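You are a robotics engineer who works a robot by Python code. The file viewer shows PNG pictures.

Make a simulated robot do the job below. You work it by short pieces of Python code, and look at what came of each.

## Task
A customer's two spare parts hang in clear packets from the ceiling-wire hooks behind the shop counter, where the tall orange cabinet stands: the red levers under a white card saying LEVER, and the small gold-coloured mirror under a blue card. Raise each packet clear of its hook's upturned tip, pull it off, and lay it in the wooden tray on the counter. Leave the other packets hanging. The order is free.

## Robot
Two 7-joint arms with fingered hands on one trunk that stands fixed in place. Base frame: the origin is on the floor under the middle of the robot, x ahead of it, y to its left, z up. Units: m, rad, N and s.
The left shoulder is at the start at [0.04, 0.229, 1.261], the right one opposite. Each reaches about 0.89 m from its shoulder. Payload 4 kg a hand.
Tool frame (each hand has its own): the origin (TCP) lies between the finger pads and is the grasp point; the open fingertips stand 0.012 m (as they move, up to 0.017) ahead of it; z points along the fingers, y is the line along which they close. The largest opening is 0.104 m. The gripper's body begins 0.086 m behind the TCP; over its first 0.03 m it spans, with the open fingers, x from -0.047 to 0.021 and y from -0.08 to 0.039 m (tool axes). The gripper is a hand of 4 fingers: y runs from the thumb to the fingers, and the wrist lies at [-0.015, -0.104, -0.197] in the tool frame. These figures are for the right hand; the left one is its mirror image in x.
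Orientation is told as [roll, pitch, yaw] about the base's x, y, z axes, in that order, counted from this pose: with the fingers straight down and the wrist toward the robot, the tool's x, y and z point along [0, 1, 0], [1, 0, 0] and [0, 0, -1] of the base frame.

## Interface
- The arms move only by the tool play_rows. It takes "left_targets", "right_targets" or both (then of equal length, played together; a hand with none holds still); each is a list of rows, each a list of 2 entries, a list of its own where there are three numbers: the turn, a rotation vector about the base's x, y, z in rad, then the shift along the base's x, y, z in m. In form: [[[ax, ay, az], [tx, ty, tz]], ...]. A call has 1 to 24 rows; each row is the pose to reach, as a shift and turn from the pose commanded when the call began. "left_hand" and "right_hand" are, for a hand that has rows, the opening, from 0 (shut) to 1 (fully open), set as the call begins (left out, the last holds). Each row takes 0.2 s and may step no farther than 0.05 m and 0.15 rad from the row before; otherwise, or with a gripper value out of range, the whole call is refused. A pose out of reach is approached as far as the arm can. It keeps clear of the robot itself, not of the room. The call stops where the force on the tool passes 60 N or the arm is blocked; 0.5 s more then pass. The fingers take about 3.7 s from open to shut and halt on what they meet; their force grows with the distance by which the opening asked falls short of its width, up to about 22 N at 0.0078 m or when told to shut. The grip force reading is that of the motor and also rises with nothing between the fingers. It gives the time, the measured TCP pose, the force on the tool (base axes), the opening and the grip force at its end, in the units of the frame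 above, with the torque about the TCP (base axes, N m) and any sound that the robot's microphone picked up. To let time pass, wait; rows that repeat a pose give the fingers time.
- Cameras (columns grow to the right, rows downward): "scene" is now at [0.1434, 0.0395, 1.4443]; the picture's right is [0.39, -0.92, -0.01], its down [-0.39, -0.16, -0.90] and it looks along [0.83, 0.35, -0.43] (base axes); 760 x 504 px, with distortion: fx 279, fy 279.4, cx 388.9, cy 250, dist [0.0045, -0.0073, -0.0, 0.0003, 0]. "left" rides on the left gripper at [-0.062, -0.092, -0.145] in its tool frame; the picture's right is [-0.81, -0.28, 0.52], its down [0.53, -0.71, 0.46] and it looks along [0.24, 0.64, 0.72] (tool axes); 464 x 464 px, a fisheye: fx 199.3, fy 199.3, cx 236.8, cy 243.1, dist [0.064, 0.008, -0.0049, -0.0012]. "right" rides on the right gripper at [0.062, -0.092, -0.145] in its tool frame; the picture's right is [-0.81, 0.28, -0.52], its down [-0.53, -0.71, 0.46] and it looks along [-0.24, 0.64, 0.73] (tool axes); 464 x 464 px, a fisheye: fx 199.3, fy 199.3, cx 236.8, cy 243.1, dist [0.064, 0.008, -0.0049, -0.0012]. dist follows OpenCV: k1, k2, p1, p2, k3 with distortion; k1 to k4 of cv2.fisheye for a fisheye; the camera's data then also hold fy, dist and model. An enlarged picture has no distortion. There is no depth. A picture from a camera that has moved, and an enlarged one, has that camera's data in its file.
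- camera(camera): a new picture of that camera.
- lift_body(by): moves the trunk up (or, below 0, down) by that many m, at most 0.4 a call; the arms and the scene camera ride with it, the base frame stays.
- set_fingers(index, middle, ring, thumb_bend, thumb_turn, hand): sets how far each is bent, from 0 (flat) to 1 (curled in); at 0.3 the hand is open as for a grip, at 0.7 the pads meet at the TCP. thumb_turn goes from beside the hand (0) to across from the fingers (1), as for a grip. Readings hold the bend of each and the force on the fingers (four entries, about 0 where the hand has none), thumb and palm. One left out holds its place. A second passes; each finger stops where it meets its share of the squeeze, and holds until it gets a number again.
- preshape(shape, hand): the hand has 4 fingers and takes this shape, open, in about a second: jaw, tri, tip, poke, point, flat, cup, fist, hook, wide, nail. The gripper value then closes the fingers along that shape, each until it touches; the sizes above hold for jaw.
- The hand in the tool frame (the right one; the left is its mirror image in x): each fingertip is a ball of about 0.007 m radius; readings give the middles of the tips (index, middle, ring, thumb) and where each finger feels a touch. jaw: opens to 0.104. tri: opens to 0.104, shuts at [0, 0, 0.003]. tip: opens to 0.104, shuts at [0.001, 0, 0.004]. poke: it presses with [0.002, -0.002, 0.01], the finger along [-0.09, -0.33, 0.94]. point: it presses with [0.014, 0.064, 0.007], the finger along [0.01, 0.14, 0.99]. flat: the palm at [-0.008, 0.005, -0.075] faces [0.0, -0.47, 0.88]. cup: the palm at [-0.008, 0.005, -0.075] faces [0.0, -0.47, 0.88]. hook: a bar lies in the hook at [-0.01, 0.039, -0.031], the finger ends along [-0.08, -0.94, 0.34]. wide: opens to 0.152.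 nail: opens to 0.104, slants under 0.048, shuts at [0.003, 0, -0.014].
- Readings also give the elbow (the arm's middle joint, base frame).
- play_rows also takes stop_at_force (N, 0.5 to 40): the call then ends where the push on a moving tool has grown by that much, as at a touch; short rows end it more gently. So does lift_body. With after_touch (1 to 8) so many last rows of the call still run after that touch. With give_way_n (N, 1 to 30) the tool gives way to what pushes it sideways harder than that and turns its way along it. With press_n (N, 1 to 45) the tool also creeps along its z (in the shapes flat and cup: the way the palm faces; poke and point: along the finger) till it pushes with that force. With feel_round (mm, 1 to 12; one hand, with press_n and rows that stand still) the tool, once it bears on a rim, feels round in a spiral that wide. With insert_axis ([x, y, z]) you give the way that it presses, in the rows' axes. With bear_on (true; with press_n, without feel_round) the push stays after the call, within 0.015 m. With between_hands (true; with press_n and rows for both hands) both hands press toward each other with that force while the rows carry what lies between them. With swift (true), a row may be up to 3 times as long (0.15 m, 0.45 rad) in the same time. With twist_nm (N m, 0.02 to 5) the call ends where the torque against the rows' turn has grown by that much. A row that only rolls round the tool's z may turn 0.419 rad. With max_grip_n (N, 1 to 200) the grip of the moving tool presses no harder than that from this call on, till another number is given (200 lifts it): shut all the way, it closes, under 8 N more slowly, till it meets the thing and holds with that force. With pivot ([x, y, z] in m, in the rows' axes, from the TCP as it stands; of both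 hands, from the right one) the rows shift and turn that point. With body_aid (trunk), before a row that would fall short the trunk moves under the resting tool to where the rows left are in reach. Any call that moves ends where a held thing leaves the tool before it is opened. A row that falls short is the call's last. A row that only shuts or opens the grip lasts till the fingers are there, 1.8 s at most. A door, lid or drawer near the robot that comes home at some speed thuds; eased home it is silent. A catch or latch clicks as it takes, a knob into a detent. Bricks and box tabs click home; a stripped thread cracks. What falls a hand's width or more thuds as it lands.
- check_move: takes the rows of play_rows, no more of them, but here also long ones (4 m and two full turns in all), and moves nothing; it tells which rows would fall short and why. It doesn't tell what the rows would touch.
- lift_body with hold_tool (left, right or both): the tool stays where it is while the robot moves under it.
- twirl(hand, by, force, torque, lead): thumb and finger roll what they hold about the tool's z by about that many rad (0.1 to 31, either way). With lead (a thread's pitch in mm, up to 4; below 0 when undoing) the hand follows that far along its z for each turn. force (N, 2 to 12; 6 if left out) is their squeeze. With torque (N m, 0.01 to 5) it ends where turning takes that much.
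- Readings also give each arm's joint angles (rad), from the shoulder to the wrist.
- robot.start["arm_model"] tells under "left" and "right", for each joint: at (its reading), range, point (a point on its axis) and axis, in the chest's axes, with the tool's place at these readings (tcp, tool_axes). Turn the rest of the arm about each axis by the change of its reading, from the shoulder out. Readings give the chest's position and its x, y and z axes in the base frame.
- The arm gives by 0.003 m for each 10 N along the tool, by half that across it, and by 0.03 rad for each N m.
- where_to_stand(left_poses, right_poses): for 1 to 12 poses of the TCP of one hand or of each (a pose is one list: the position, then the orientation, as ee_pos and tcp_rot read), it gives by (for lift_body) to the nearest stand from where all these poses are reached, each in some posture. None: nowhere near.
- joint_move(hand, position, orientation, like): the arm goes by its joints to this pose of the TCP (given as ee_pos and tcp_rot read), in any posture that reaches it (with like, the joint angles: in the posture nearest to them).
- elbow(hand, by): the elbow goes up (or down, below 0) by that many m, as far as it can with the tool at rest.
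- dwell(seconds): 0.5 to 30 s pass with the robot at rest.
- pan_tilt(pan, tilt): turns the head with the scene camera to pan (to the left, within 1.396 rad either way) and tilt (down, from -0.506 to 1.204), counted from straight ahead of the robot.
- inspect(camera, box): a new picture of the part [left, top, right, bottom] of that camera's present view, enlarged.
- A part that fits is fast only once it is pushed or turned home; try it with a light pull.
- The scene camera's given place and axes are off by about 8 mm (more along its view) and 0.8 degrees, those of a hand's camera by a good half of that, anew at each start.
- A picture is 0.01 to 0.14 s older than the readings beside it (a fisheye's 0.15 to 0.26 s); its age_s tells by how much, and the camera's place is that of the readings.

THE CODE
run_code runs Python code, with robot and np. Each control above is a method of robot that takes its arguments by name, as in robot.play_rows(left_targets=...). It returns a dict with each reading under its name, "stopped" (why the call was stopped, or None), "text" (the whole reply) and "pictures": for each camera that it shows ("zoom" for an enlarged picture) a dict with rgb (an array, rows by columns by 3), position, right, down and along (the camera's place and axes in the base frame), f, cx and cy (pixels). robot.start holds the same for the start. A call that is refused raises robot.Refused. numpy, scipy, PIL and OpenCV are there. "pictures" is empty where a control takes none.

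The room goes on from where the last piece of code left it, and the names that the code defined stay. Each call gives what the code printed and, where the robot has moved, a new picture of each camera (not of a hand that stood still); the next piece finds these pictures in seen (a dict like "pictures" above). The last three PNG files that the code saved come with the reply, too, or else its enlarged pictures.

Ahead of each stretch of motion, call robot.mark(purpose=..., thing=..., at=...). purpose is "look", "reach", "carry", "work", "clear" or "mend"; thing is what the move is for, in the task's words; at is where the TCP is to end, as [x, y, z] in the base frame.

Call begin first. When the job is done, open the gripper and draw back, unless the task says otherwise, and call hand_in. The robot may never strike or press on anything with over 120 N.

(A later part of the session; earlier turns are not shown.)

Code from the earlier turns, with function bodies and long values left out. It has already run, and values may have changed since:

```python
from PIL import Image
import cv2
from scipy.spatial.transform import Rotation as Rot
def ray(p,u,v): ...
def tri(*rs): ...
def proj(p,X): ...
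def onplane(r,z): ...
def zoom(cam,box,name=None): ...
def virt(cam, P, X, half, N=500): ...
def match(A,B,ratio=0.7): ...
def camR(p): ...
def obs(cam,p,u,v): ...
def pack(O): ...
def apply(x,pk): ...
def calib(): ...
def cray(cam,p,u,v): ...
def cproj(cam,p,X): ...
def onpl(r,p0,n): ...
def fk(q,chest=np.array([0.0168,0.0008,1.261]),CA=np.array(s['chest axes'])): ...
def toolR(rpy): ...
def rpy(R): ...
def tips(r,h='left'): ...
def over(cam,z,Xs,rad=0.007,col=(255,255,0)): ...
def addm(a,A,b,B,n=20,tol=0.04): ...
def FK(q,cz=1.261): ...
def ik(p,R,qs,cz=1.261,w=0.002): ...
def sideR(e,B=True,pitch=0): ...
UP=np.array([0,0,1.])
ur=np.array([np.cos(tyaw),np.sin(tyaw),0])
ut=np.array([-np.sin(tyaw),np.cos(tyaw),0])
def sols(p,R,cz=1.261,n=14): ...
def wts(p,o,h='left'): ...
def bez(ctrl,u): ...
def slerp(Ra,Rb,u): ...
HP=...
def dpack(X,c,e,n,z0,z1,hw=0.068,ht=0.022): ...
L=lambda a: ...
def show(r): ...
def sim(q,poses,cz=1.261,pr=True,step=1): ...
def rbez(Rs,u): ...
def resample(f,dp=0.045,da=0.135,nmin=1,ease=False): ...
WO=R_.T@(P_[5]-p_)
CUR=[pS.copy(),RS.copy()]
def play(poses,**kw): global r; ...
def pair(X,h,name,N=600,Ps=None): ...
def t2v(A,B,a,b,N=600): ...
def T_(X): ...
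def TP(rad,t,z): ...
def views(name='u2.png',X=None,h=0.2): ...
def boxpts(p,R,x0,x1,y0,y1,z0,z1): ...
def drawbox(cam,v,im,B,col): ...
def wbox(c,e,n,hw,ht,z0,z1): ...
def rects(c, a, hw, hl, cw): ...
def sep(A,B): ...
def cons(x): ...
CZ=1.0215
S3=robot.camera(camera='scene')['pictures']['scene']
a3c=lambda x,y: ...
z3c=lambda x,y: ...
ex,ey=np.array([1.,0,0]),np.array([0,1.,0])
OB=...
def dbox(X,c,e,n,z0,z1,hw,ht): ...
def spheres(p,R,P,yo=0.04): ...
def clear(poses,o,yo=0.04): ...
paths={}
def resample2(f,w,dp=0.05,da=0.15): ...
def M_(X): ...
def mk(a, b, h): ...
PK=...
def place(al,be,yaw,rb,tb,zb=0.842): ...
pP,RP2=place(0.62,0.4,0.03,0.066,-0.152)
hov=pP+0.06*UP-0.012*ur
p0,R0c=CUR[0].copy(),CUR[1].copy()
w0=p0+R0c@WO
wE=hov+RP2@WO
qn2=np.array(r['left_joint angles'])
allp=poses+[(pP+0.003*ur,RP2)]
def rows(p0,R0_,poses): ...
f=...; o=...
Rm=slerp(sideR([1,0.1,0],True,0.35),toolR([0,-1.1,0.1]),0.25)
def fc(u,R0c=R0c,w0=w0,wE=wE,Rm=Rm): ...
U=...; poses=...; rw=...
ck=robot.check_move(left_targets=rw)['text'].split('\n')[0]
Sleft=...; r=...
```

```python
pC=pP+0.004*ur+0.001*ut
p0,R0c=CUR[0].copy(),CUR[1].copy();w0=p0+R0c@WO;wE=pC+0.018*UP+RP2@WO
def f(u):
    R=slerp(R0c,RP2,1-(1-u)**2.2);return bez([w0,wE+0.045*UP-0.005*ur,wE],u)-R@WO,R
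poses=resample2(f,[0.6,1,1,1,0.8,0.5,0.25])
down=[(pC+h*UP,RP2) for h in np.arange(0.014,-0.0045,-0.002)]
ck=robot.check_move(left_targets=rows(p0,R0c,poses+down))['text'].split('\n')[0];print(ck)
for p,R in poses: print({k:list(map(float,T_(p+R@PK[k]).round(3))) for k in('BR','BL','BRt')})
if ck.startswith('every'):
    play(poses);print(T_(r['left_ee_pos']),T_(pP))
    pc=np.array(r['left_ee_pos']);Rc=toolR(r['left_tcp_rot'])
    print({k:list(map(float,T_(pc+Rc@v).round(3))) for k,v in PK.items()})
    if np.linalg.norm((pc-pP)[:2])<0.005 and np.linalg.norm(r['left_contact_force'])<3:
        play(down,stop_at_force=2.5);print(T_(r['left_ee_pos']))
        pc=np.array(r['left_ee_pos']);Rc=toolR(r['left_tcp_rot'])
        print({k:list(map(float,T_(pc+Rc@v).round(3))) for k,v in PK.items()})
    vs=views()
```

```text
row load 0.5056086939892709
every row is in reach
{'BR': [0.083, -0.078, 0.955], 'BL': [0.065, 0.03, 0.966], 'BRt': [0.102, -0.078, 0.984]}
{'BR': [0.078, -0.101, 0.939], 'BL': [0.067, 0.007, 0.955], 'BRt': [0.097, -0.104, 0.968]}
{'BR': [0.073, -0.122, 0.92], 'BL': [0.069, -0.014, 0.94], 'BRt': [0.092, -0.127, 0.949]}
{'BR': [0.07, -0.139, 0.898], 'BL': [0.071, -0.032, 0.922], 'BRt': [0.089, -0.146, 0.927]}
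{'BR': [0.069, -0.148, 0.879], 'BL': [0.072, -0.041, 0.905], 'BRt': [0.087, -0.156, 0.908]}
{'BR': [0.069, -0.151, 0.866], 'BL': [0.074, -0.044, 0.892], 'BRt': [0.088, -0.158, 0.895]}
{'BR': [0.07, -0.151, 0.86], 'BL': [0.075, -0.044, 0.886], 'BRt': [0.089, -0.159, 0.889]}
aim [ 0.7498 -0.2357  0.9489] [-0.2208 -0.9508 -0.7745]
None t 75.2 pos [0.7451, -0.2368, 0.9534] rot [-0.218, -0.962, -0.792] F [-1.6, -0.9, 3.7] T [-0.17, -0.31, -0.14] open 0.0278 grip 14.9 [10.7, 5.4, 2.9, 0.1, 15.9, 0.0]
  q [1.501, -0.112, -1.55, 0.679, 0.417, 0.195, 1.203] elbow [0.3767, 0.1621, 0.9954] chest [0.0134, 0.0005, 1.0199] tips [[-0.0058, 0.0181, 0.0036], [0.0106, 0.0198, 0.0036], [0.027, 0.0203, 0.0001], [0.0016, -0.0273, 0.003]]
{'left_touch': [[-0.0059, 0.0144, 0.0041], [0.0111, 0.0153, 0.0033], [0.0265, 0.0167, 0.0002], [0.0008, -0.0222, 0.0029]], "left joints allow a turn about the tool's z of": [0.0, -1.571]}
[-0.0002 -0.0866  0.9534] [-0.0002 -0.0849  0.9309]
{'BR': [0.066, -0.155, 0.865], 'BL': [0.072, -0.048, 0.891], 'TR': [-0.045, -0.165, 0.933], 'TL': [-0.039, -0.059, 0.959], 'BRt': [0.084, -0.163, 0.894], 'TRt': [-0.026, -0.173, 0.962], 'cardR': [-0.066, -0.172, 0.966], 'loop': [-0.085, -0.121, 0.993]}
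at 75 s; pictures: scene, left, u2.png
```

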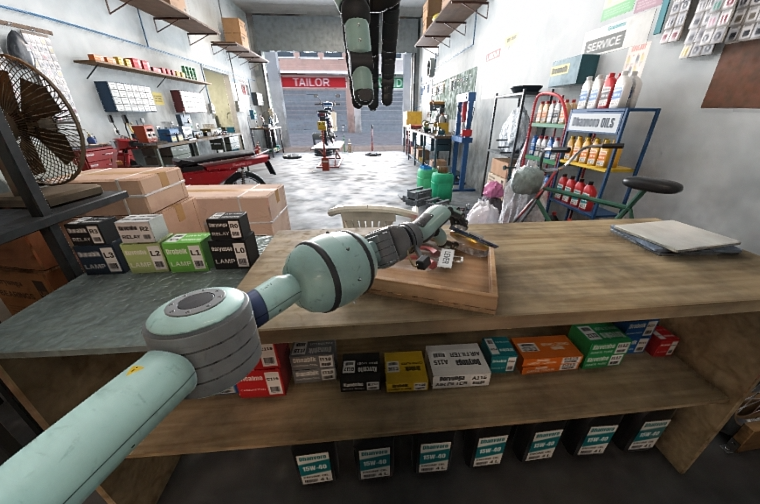

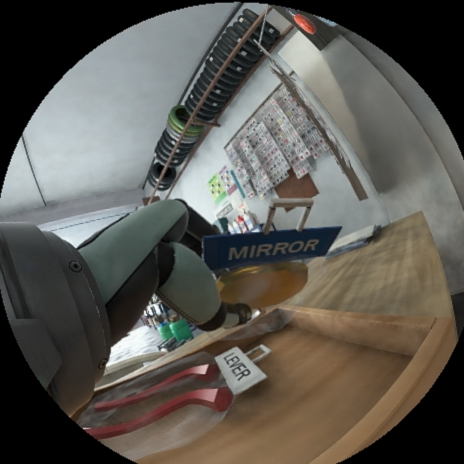

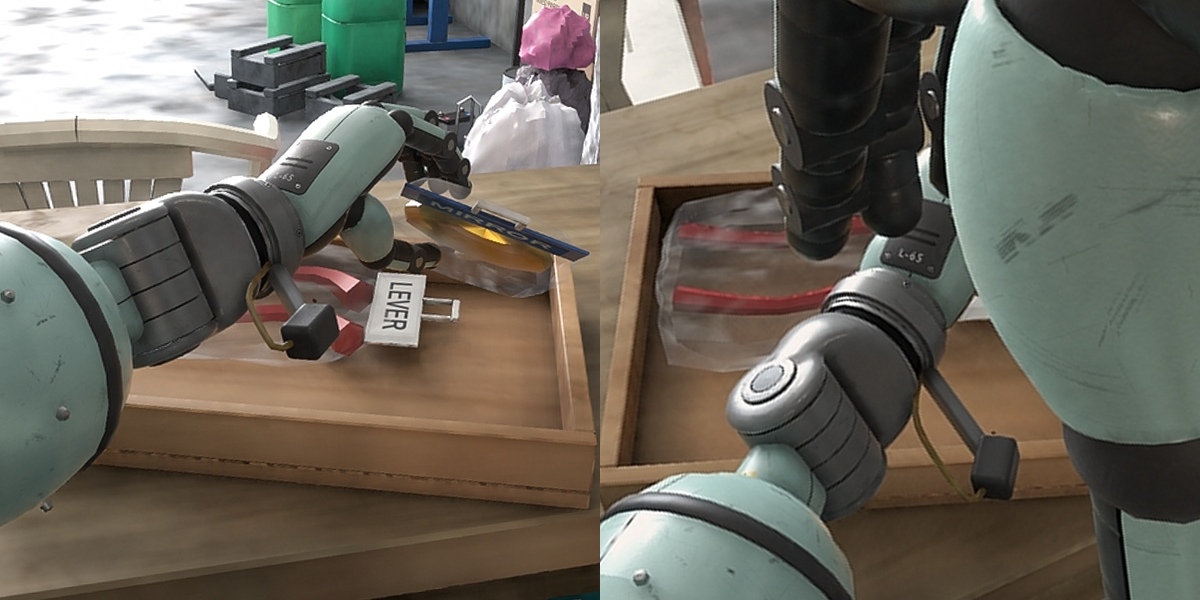

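```python
r=robot.dwell(seconds=0.5);show(r)
pc=np.array(r['left_ee_pos']);Rc=toolR(r['left_tcp_rot'])
Pn={c:robot.camera(camera=c)['pictures'][c] for c in('scene','left')}
def mbox(a0,a1,b0,b1,h0,h1): return np.array([pc+Rc@mk(a,b,h) for a in(a0,a1) for b in(b0,b1) for h in(h0,h1)])
ims=[];raw=[];VV={}
for c in('scene','left'):
    v=virt(c,Pn[c],TP(0.02,-0.11,0.905),0.1,700);im=v['rgb'].copy();raw.append(v['rgb']);VV[c]=v
    drawbox(c,v,im,mbox(0,.13,0,.11,0,.035),(0,255,0));drawbox(c,v,im,mbox(.13,.166,0,.11,.017,.021),(0,255,255))
    drawbox(c,v,im,np.array([TP(a,b,z) for a in(-.029,.121) for b in(-.04,.16) for z in(.842,.877)]),(255,255,0));ims.append(im)
Image.fromarray(np.hstack(ims)).save('w2.png');Image.fromarray(np.hstack(raw)).save('w1.png')
```

```text
None t 75.7 pos [0.7454, -0.2367, 0.9534] rot [-0.218, -0.964, -0.792] F [-1.1, -1.0, 4.2] T [-0.13, -0.31, -0.07] open 0.0278 grip 14.8 [10.8, 5.2, 2.9, 0.1, 15.9, 0.0]
  q [1.501, -0.113, -1.55, 0.675, 0.417, 0.199, 1.203] elbow [0.3767, 0.1621, 0.9954] chest [0.0135, 0.0005, 1.0199] tips [[-0.0058, 0.0181, 0.0036], [0.0106, 0.0198, 0.0036], [0.027, 0.0203, 0.0001], [0.0016, -0.0273, 0.003]]
{'left_mean force': [-1.32, -0.93, 3.76], 'left_touch': [[-0.0057, 0.0148, 0.004], [0.0102, 0.015, 0.0042], [0.0278, 0.0165, -0.0006], [0.0005, -0.0216, 0.0028]], 'right_mean force': [0.09, -0.21, -0.1]}
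at 76 s; pictures: scene, w2.png, w1.png
```

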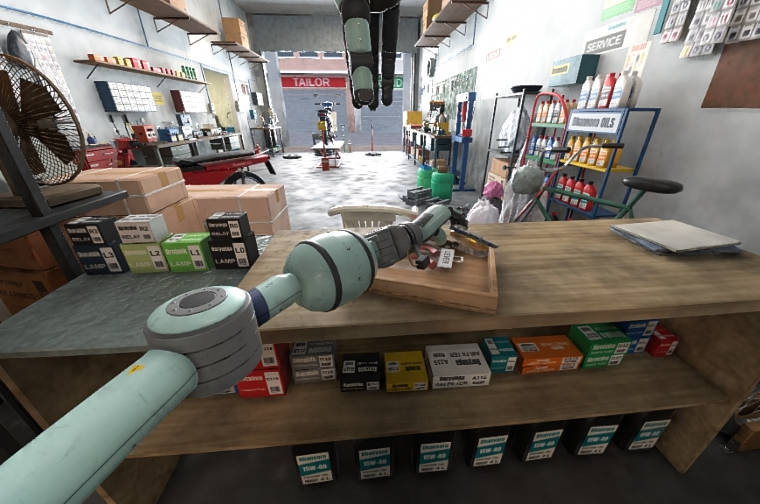

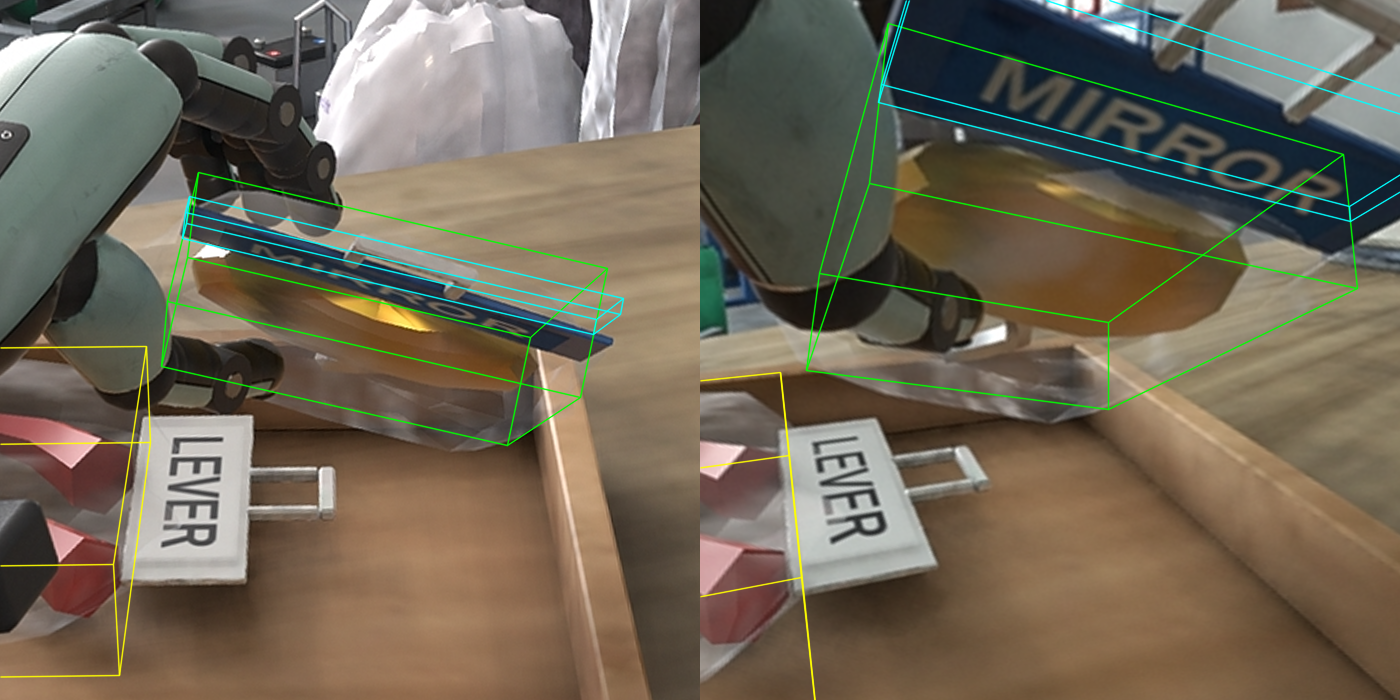

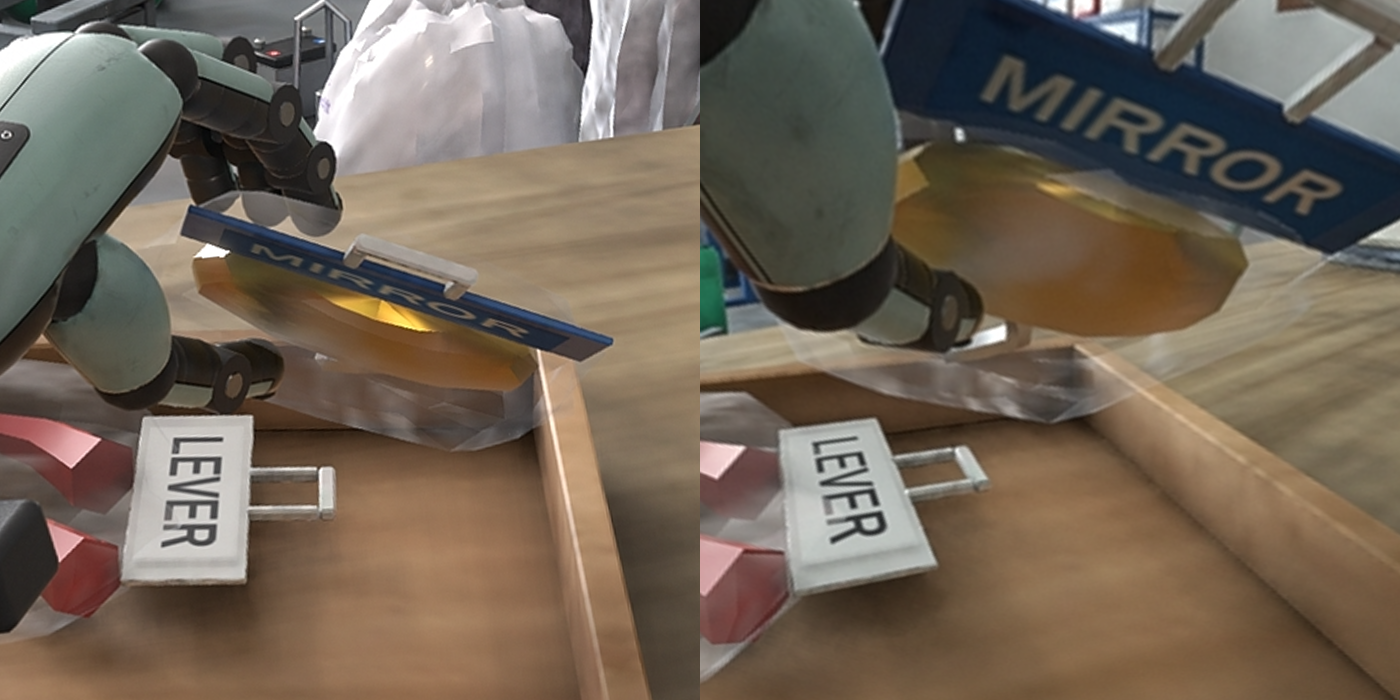

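```python
ax=0.05*ur+0.95*ut+0.31*UP;ax/=np.linalg.norm(ax);pv=TP(0.086,-0.09,0.861)
p0,R0c=CUR[0].copy(),CUR[1].copy()
def f(u):
    Q=(Rot.from_rotvec(-0.045*u*UP)*Rot.from_rotvec(-0.085*u*ax)).as_matrix()
    return pv+Q@(p0-pv)+0.001*u*UP+0.002*u*ut,Q@R0c
tilt=[f(u) for u in(0.25,0.55,0.85,1)]
p1,R1=tilt[-1]
back=-0.68*ur+0.73*ut
ss=[0.01,0.03,0.07,0.13,0.2,0.28,0.37,0.46,0.56,0.66,0.76,0.86,0.94,1.0]
rel=[(p1+0.066*a*back-0.003*a*UP,R1) for a in ss]
for p,R in(tilt[-1],rel[-1]): print('tcp',T_(p),'wr',T_(p+R@WO),'cam',T_(p+R@HP[5]),'th',T_(p+R@[0,-.058,0]),T_(p+R@[0,-.07,-.03]))
ck=robot.check_move(left_targets=rows(p0,R0c,tilt+rel))['text'].split('\n')[0];print(ck)
if ck.startswith('every') and (rel[-1][0]+R1@WO)[2]>0.932 and (rel[-1][0]+R1@[0,-.058,0])[2]>0.886:
    robot.mark(purpose='carry',thing='packet with the gold mirror',at=L(rel[-1][0]))
    play(tilt);print(T_(r['left_ee_pos']))
    if r['stopped'] is None and np.linalg.norm(r['left_contact_force'])<9:
        play(rel,left_hand=1.0);print(T_(r['left_ee_pos']))
    vs=views()
```

```text
tcp [-0.0024 -0.0753  0.9429] wr [-0.1815  0.0843  0.9391] cam [-0.1761 -0.0192  0.9437] th [-0.0285 -0.0604  0.8933] [-0.0534 -0.0405  0.8984]
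tcp [-0.0472 -0.0271  0.9399] wr [-0.2264  0.1325  0.9361] cam [-0.221   0.0289  0.9407] th [-0.0734 -0.0122  0.8903] [-0.0983  0.0077  0.8954]
every row is in reach
aim [ 0.7473 -0.2255  0.9429] [-0.1658 -1.0258 -0.8918]
None t 76.8 pos [0.7429, -0.2268, 0.9466] rot [-0.168, -1.034, -0.902] F [-0.5, -1.2, 2.0] T [-0.1, -0.27, -0.07] open 0.0274 grip 15.3 [10.9, 4.5, 2.7, 0.0, 15.8, 0.1]
  q [1.459, -0.103, -1.518, 0.632, 0.403, 0.349, 1.134] elbow [0.3774, 0.1662, 0.9876] chest [0.0136, 0.0005, 1.0199] tips [[-0.0058, 0.0181, 0.0036], [0.0106, 0.0198, 0.0036], [0.027, 0.0203, 0.0001], [0.0016, -0.0273, 0.003]]
{'left_touch': [[-0.0066, 0.0139, 0.0042], [0.0115, 0.0153, 0.0038], [0.0285, 0.0165, -0.0007], [0.0008, -0.0219, 0.0025]], "left joints allow a turn about the tool's z of": [0.0, -1.92]}
[-0.0059 -0.0781  0.9466]
aim [ 0.7231 -0.1642  0.9399] [-0.1658 -1.0258 -0.8918]
None t 84.9 pos [0.7195, -0.1645, 0.942] rot [-0.162, -1.03, -0.902] F [0.4, 0.3, 0.5] T [0.01, 0.02, 0.03] open 0.0992 grip 0.0 [0.1, 0.0, 0.0, 0.0, 0.1, 0.0]
  q [1.393, 0.169, -1.433, 1.047, 0.393, 0.202, 1.056] elbow [0.3774, 0.2602, 0.9647] chest [0.0145, -0.0009, 1.0211] tips [[-0.0058, 0.0581, 0.0029], [0.0108, 0.0594, 0.0037], [0.0283, 0.0609, -0.0003], [0.0003, -0.0593, 0.0012]]
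{"left joints allow a turn about the tool's z of": [0.524, -2.618]}
[-0.0505 -0.0287  0.942 ]
at 85 s; pictures: scene, left, u2.png
```

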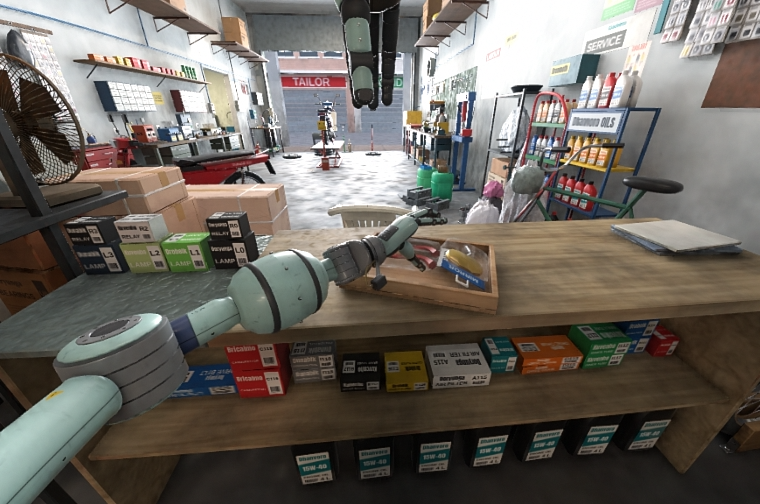

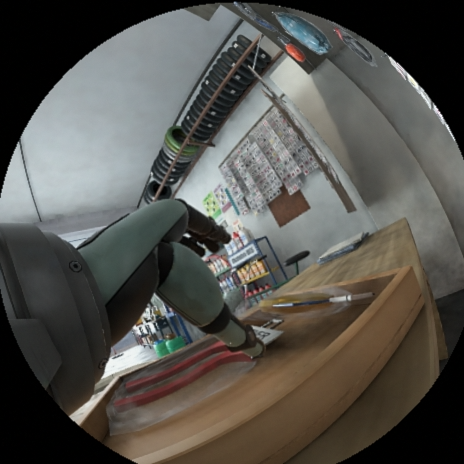

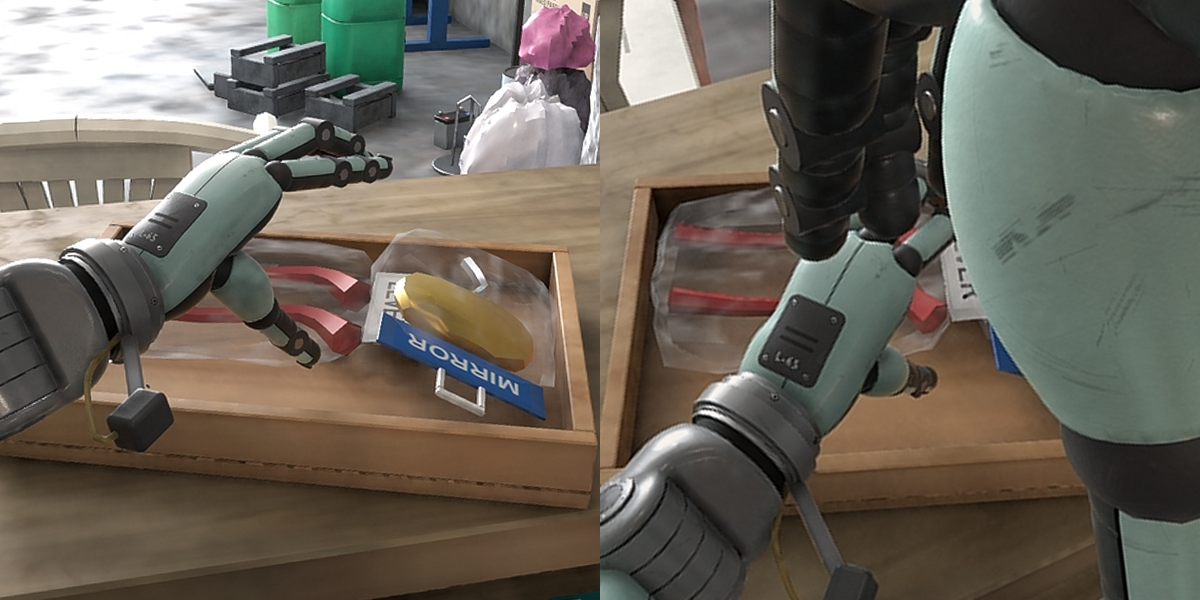

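```python
A5,B5=pair(TP(-0.05,-0.1,0.875),0.085,'p1.png',700)
```

```text
at 85 s; pictures: p1.png
```

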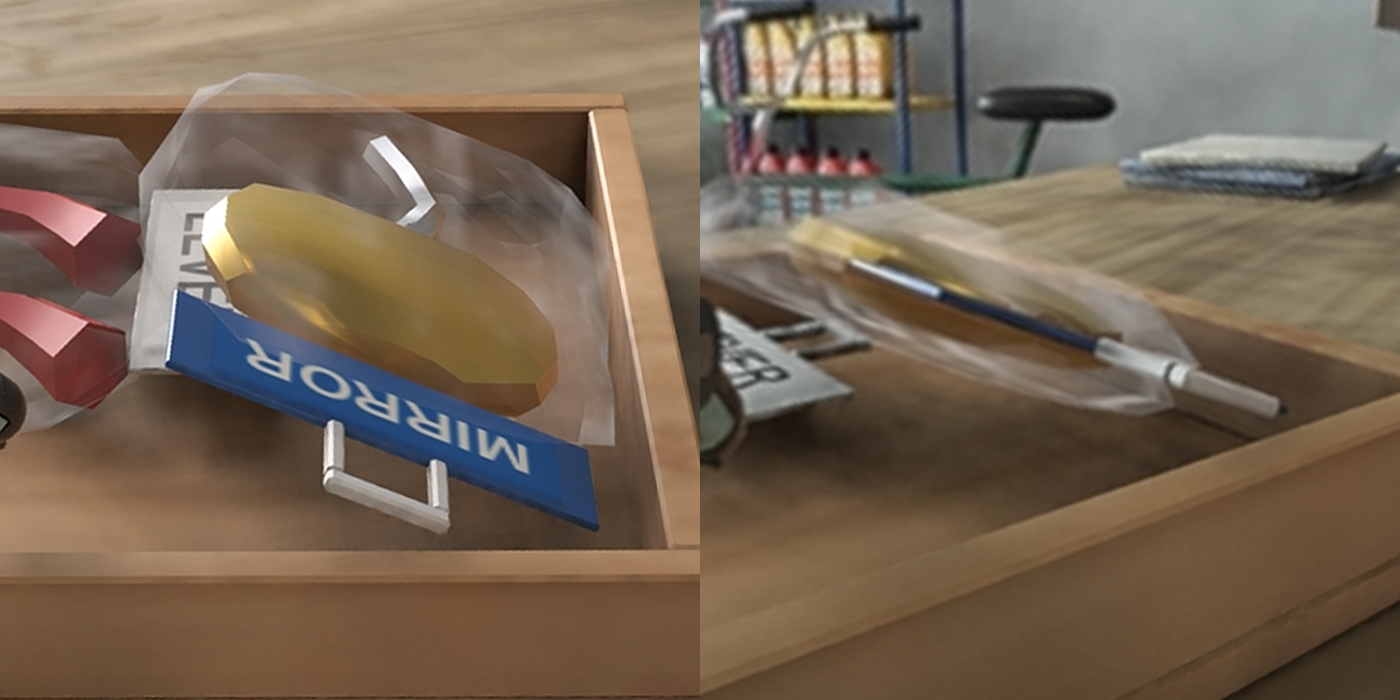

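```python
Q={}
for k,(a,b) in dict(cardBL=((176,291),(852,262)),cardTL=((167,364),(941,292)),cardTR=((598,527),(1287,408)),loopL=((326,482),(1184,375)),loopR=((447,527),(1279,407))).items():
    X,e=t2v(A5,B5,a,b,700);Q[k]=T_(X);print(k,Q[k],e)
lat=Q['cardTL']-Q['cardTR'];print('roll deg',np.degrees(np.arcsin(lat[2]/np.linalg.norm(lat))),np.linalg.norm(lat))
print('tray FR',T_(onplane(cray('scene',A5,624,94),0.8745)),'NR inner',T_(onplane(cray('scene',A5,668,548),0.8745)))
```

```text
cardBL [-0.0484 -0.0547  0.9038] [0.0003, 0.0003]
cardTL [-0.0853 -0.0546  0.9041] [0.0001, 0.0001]
cardTR [-0.085  -0.1548  0.8594] [0.0002, 0.0002]
loopL [-0.1108 -0.091   0.8879] [0.0001, 0.0001]
loopR [-0.1115 -0.1181  0.8759] [0.0004, 0.0004]
roll deg 24.074058483544857 0.10973356537844625
tray FR [ 0.1387 -0.1796  0.8745] NR inner [-0.1177 -0.1673  0.8745]
at 85 s; pictures: none, as the robot has not moved
```

```python
p0,R0c=CUR[0].copy(),CUR[1].copy();pe=p0+0.11*UP-0.07*ur+0.1*ut
poses=resample2(lambda u:(bez([p0,p0+0.06*UP+0.015*back,pe],u),R0c),[0.4,0.8,1,1,0.8,0.4])
ck=robot.check_move(left_targets=rows(p0,R0c,poses))['text'].split('\n')[0];print(ck)
if ck.startswith('every'):
    robot.mark(purpose='clear',thing='packet with the gold mirror',at=L(pe))
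    play(poses)
f1=zoom('scene',[330,215,510,320],'f1.png')
A6,B6=pair(TP(-0.05,-0.1,0.875),0.085,'p1.png',700)
d=cv2.absdiff(cv2.GaussianBlur(Sleft['rgb'],(5,5),0),cv2.GaussianBlur(S3['rgb'],(5,5),0))
Image.fromarray(np.clip(d.astype(int)*3,0,255).astype('u1')).save('diff.png')
```

```text
row load 0.7702710909988095
every row is in reach
aim [ 0.6946 -0.0455  1.0499] [-0.1658 -1.0258 -0.8918]
None t 86.6 pos [0.6891, -0.0435, 1.0515] rot [-0.163, -1.029, -0.891] F [-0.6, 0.3, 0.1] T [0.01, 0.01, -0.02] open 0.0992 grip 0.1 [0.1, 0.1, 0.0, 0.1, 0.1, 0.0]
  q [1.66, 0.538, -1.569, 1.417, 0.464, 0.154, 1.26] elbow [0.3495, 0.3803, 1.0491] chest [0.0144, -0.0008, 1.0211] tips [[-0.0058, 0.0581, 0.0029], [0.0108, 0.0594, 0.0037], [0.0283, 0.0609, -0.0003], [0.0003, -0.0593, 0.0012]]
{"left joints allow a turn about the tool's z of": [1.222, -3.142]}
at 87 s; pictures: scene, left, f1.png, p1.png, diff.png
```

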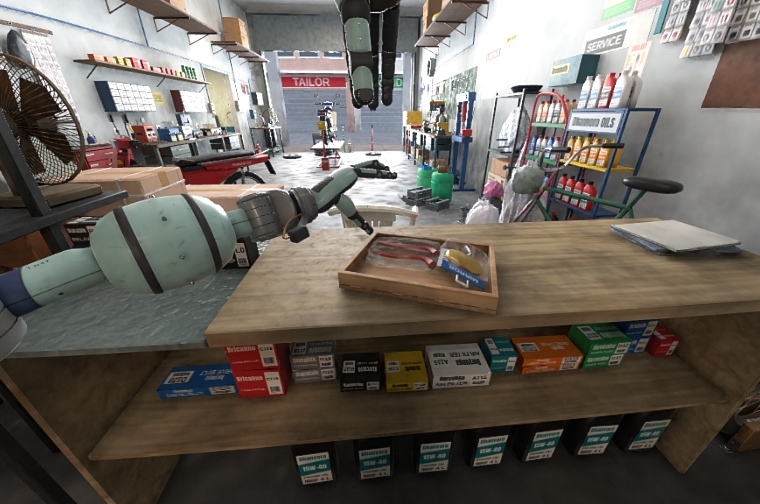

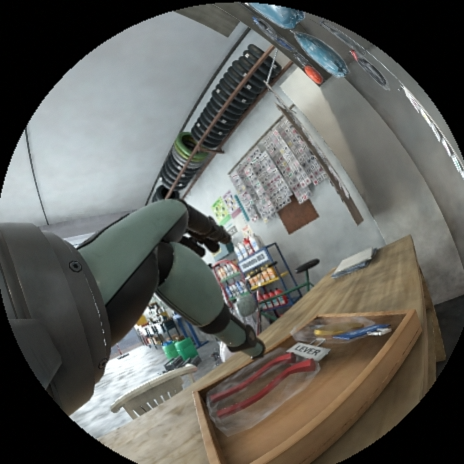

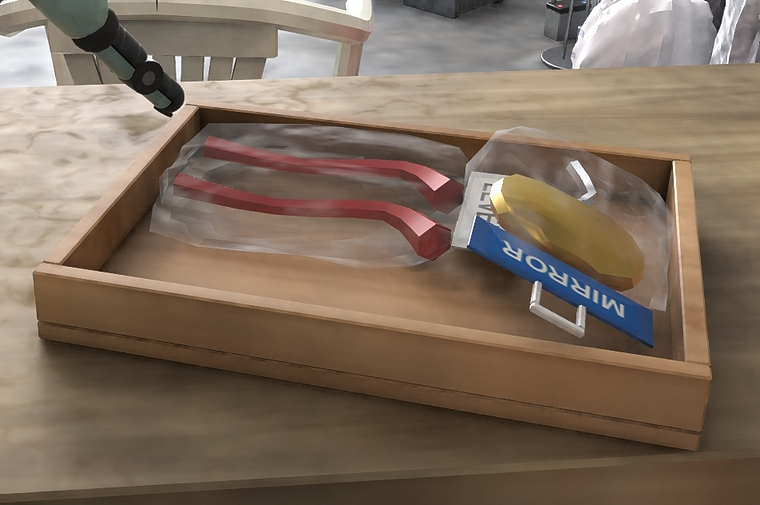

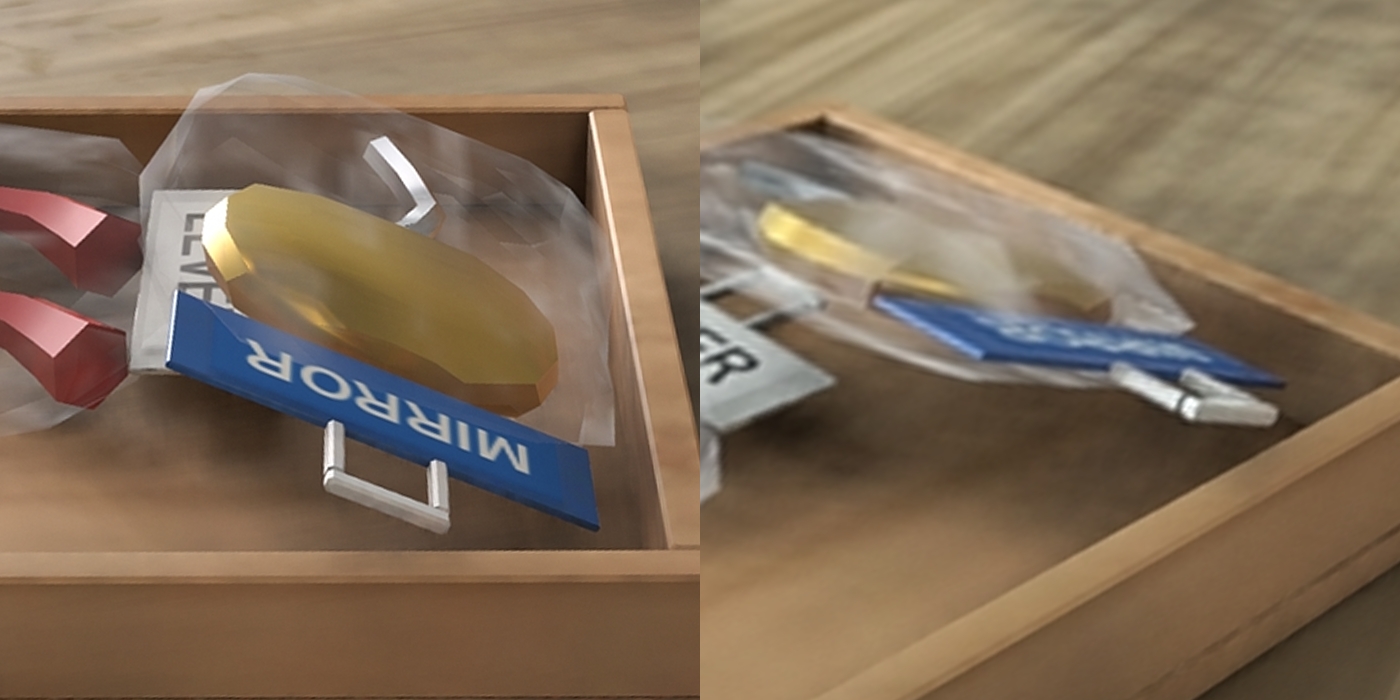

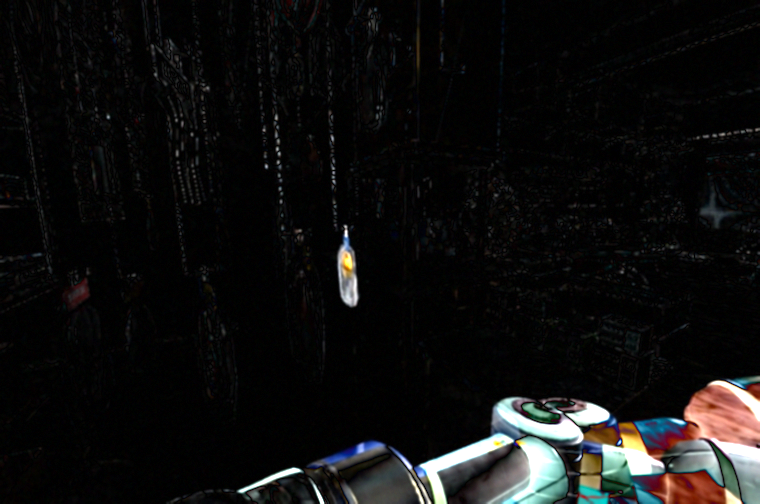

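Request:
hand_in()

```text
Handed in.
```

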